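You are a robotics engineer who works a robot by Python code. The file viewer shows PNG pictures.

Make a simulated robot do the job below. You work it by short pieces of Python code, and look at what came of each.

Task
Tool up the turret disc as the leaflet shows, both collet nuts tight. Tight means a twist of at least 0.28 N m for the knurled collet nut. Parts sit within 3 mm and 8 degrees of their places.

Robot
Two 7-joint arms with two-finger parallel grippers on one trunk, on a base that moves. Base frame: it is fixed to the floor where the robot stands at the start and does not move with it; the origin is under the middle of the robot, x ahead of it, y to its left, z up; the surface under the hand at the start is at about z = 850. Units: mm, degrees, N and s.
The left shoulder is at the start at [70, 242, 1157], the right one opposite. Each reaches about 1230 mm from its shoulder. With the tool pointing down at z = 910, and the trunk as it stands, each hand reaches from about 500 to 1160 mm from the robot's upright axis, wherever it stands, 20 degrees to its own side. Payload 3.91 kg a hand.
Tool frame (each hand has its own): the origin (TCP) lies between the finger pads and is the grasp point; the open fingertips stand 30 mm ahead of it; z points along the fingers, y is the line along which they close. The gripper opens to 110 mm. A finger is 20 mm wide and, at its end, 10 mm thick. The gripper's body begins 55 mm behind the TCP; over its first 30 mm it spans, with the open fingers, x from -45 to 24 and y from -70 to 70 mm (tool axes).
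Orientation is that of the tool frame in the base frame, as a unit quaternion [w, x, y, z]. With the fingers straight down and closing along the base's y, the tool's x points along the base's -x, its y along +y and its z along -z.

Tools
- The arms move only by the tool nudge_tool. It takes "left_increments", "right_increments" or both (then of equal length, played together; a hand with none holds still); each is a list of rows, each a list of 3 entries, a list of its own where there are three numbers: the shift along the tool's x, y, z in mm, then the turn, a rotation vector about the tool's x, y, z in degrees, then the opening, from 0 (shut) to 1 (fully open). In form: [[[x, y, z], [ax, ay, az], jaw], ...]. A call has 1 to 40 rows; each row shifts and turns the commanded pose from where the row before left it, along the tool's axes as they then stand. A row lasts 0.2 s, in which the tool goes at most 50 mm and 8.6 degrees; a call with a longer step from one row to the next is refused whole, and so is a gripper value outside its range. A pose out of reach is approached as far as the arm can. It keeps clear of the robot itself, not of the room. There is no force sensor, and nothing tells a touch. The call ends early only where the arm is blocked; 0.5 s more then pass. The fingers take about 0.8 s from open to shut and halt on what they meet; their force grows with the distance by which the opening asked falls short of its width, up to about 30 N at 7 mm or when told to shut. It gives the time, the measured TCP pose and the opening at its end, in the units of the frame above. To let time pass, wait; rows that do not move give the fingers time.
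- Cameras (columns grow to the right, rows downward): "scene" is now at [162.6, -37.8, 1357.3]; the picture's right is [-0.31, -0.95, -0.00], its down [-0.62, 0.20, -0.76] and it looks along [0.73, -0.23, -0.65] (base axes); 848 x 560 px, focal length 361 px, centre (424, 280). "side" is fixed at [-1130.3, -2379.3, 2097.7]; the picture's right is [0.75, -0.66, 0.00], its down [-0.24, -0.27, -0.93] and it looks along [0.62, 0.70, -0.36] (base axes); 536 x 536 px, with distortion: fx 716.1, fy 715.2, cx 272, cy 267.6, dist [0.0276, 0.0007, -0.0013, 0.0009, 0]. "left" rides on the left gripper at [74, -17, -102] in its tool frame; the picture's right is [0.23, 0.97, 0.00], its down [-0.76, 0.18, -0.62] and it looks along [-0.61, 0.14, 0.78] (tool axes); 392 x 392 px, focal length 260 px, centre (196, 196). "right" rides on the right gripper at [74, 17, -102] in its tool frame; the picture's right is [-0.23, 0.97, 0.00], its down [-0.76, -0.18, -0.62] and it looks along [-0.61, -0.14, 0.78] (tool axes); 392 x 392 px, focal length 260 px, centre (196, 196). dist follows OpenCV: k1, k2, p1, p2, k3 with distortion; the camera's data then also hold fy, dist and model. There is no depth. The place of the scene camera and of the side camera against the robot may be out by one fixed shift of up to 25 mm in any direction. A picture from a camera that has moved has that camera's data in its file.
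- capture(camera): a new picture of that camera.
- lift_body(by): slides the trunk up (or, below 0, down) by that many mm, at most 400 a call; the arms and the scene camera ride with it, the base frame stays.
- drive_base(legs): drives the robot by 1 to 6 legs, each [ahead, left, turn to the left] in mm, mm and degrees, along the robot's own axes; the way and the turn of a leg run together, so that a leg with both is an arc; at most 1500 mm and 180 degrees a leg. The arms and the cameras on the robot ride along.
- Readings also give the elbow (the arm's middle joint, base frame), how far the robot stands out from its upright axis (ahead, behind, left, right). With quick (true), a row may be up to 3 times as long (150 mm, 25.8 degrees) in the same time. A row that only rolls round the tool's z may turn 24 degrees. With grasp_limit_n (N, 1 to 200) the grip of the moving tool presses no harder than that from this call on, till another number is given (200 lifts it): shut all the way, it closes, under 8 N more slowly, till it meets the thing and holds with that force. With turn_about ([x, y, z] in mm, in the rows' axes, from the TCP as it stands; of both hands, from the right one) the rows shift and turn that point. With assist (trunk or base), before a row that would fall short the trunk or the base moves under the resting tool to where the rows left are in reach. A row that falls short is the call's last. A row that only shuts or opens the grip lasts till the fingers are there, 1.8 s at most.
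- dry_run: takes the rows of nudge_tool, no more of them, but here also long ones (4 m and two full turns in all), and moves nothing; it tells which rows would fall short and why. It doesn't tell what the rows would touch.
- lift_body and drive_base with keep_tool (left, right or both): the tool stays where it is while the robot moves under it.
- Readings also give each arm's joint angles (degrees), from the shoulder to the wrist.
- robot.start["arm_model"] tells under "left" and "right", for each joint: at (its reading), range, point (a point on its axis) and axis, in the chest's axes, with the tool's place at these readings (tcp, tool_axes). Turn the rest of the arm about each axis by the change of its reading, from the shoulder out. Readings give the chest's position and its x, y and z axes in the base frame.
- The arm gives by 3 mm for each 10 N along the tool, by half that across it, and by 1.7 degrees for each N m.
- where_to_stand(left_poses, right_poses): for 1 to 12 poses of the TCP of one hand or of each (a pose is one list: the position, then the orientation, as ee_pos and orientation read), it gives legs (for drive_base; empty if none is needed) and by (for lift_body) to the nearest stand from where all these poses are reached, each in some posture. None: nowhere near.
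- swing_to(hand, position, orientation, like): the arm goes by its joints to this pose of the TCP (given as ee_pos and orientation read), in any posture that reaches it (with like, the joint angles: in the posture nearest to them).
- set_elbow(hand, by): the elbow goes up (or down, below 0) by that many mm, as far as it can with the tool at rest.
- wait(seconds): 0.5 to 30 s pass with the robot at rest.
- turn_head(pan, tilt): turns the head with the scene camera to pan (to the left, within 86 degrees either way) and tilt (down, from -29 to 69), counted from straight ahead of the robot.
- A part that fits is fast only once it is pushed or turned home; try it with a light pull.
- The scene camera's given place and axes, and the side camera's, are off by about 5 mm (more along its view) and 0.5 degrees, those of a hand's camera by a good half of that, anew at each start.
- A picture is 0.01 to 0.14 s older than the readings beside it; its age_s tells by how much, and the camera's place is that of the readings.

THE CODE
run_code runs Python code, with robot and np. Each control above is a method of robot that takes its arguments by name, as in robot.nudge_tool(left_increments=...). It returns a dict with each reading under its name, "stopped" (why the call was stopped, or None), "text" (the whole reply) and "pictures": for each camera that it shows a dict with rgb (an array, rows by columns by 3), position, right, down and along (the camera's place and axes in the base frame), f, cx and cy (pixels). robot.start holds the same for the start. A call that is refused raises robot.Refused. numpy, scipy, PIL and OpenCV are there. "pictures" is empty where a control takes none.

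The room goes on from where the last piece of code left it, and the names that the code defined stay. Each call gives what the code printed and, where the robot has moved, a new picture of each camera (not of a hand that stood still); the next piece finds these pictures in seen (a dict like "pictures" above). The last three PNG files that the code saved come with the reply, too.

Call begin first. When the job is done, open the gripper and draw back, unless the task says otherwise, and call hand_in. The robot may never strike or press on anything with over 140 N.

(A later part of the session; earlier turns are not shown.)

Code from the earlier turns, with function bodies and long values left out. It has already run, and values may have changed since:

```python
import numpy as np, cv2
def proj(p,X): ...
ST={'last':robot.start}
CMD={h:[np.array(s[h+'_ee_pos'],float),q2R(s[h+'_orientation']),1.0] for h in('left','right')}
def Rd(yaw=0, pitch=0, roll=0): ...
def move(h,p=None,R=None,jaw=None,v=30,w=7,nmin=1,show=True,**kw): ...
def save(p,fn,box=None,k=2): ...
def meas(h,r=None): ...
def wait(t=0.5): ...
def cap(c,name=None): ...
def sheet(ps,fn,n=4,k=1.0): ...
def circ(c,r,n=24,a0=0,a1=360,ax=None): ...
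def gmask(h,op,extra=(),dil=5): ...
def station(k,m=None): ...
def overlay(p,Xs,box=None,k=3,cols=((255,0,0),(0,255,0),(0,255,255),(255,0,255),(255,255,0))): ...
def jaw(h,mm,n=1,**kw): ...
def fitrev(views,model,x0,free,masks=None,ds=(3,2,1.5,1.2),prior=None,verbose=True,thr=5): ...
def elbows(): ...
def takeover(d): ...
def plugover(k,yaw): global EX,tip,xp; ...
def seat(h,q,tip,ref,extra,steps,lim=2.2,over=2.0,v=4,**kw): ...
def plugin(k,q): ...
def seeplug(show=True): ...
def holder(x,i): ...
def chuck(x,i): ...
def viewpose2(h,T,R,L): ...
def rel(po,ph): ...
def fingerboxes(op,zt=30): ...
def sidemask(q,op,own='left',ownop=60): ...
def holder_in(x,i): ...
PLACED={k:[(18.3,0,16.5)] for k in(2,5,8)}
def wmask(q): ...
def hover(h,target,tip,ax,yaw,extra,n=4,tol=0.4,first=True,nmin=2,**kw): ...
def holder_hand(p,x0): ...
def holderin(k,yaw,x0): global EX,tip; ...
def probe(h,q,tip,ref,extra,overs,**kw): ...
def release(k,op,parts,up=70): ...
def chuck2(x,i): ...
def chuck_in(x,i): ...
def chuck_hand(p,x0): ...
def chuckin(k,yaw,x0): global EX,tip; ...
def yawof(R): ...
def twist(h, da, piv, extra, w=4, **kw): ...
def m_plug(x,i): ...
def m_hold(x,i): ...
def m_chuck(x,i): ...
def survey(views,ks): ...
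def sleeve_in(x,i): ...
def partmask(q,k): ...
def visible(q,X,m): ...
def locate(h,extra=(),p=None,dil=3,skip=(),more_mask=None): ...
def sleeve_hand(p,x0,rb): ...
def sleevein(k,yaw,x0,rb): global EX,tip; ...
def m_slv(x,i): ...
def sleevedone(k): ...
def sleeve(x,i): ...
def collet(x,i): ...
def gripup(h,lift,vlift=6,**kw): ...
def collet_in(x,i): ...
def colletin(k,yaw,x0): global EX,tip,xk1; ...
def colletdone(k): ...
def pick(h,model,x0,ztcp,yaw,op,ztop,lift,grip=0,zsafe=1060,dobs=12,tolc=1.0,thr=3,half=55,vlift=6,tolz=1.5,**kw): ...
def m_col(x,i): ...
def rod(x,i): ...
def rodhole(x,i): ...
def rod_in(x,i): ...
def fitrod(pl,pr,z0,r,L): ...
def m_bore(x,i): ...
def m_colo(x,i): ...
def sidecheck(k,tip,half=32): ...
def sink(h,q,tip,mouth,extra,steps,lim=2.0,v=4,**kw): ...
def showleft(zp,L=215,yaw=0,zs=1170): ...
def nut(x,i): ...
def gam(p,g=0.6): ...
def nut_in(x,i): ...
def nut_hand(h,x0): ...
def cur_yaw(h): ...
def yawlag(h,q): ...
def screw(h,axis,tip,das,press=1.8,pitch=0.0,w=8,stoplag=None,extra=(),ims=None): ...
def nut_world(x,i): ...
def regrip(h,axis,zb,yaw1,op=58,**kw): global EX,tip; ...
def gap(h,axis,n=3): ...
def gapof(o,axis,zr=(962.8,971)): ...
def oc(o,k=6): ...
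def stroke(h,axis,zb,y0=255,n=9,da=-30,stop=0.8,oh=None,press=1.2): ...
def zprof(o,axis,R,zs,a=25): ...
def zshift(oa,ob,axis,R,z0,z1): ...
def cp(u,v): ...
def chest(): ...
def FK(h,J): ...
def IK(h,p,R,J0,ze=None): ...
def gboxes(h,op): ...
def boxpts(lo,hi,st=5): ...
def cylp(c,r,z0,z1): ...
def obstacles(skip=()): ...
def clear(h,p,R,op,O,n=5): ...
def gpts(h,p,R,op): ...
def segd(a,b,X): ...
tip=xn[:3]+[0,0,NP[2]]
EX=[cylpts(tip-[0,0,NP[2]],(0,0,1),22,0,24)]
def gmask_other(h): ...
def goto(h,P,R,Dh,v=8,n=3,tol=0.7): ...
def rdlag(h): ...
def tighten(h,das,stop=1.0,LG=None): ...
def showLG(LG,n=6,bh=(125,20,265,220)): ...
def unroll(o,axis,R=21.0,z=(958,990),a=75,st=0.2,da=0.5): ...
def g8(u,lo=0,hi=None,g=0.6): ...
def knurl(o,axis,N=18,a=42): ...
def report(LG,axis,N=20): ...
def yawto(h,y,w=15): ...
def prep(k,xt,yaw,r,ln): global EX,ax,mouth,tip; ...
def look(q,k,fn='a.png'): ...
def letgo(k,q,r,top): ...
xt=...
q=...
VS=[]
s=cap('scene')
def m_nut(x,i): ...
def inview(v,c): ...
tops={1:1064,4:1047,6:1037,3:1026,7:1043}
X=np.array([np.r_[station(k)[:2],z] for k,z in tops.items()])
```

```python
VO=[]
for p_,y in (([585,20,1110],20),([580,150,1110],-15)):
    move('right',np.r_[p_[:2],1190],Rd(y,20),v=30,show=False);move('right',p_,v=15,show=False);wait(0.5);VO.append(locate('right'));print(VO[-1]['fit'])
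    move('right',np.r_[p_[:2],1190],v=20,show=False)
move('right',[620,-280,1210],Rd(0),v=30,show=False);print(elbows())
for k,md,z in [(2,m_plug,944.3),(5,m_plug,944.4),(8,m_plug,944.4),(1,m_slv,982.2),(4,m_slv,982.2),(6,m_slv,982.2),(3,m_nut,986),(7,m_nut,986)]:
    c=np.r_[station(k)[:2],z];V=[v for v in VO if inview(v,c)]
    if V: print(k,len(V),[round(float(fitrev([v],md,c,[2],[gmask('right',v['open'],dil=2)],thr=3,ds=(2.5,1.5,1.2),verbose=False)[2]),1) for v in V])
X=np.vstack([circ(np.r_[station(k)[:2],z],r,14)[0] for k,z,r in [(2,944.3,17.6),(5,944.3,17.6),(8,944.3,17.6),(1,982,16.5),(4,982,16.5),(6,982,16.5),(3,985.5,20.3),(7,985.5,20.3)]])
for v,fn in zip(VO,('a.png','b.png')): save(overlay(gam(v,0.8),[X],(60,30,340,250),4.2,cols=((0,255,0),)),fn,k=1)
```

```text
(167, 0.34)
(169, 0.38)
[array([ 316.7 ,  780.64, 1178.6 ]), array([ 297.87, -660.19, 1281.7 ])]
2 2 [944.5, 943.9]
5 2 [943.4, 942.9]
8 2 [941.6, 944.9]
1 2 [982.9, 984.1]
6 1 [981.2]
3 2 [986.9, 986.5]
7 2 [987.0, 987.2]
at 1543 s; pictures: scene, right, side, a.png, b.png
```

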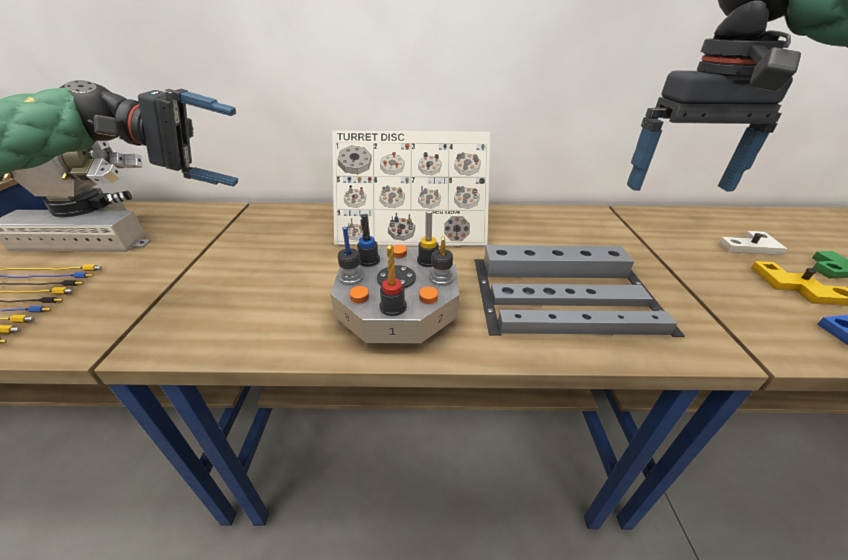

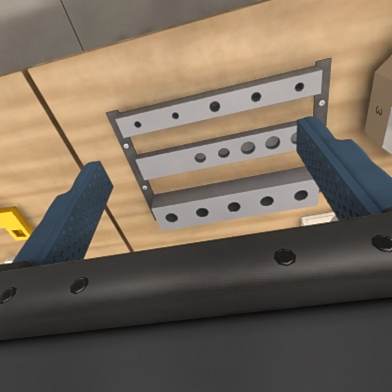

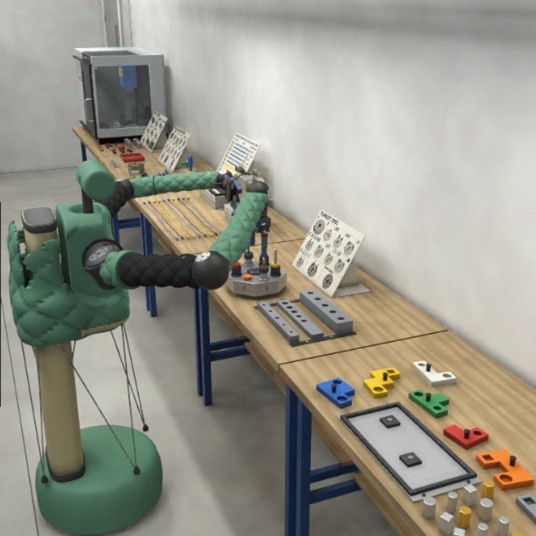

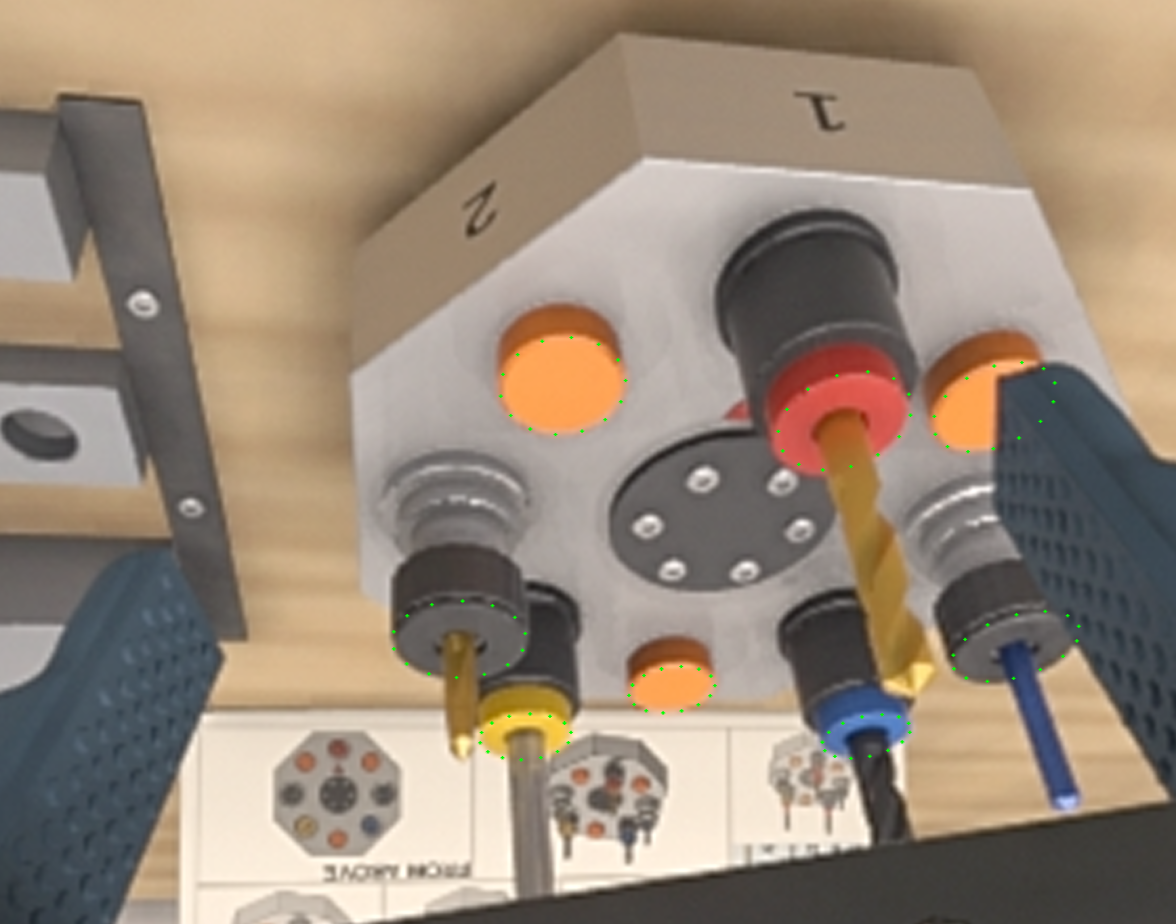

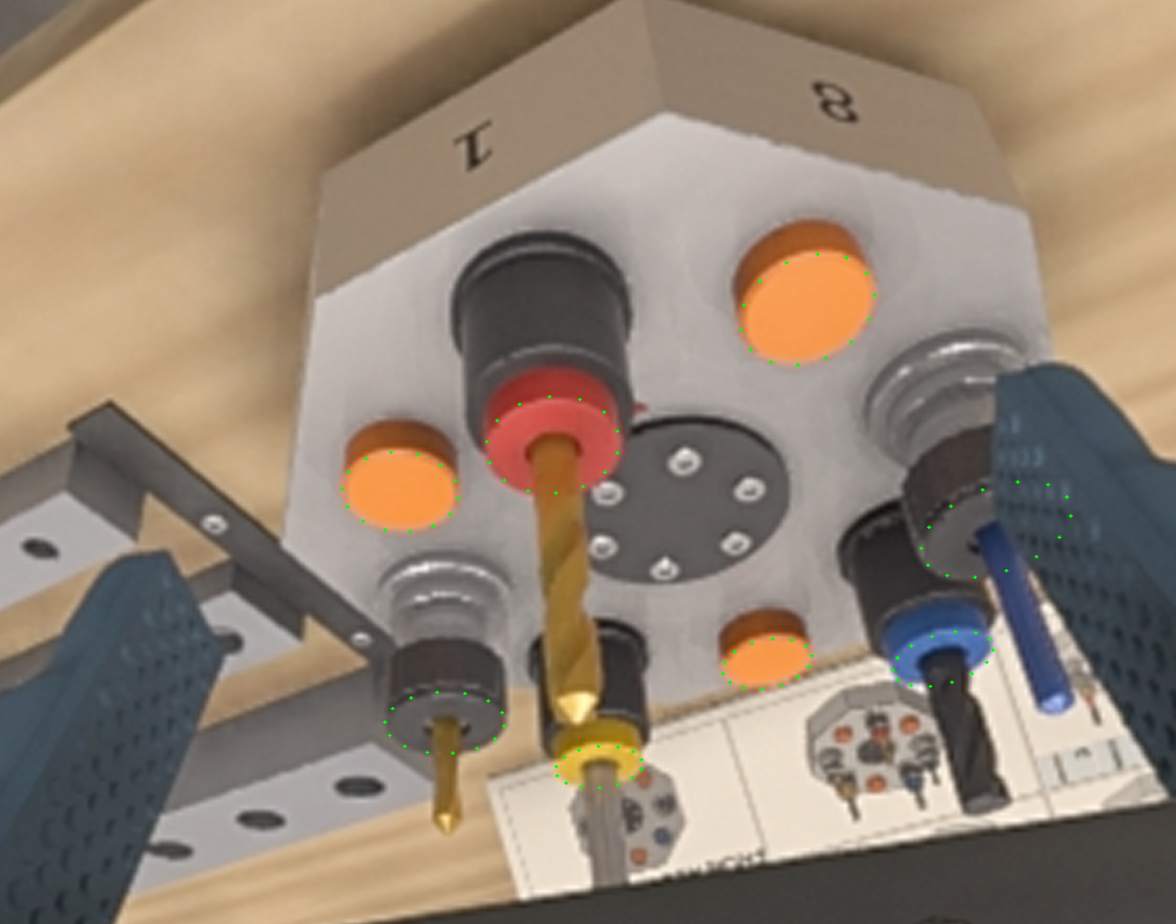

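Request:
hand_in()

```text
Handed in.
```

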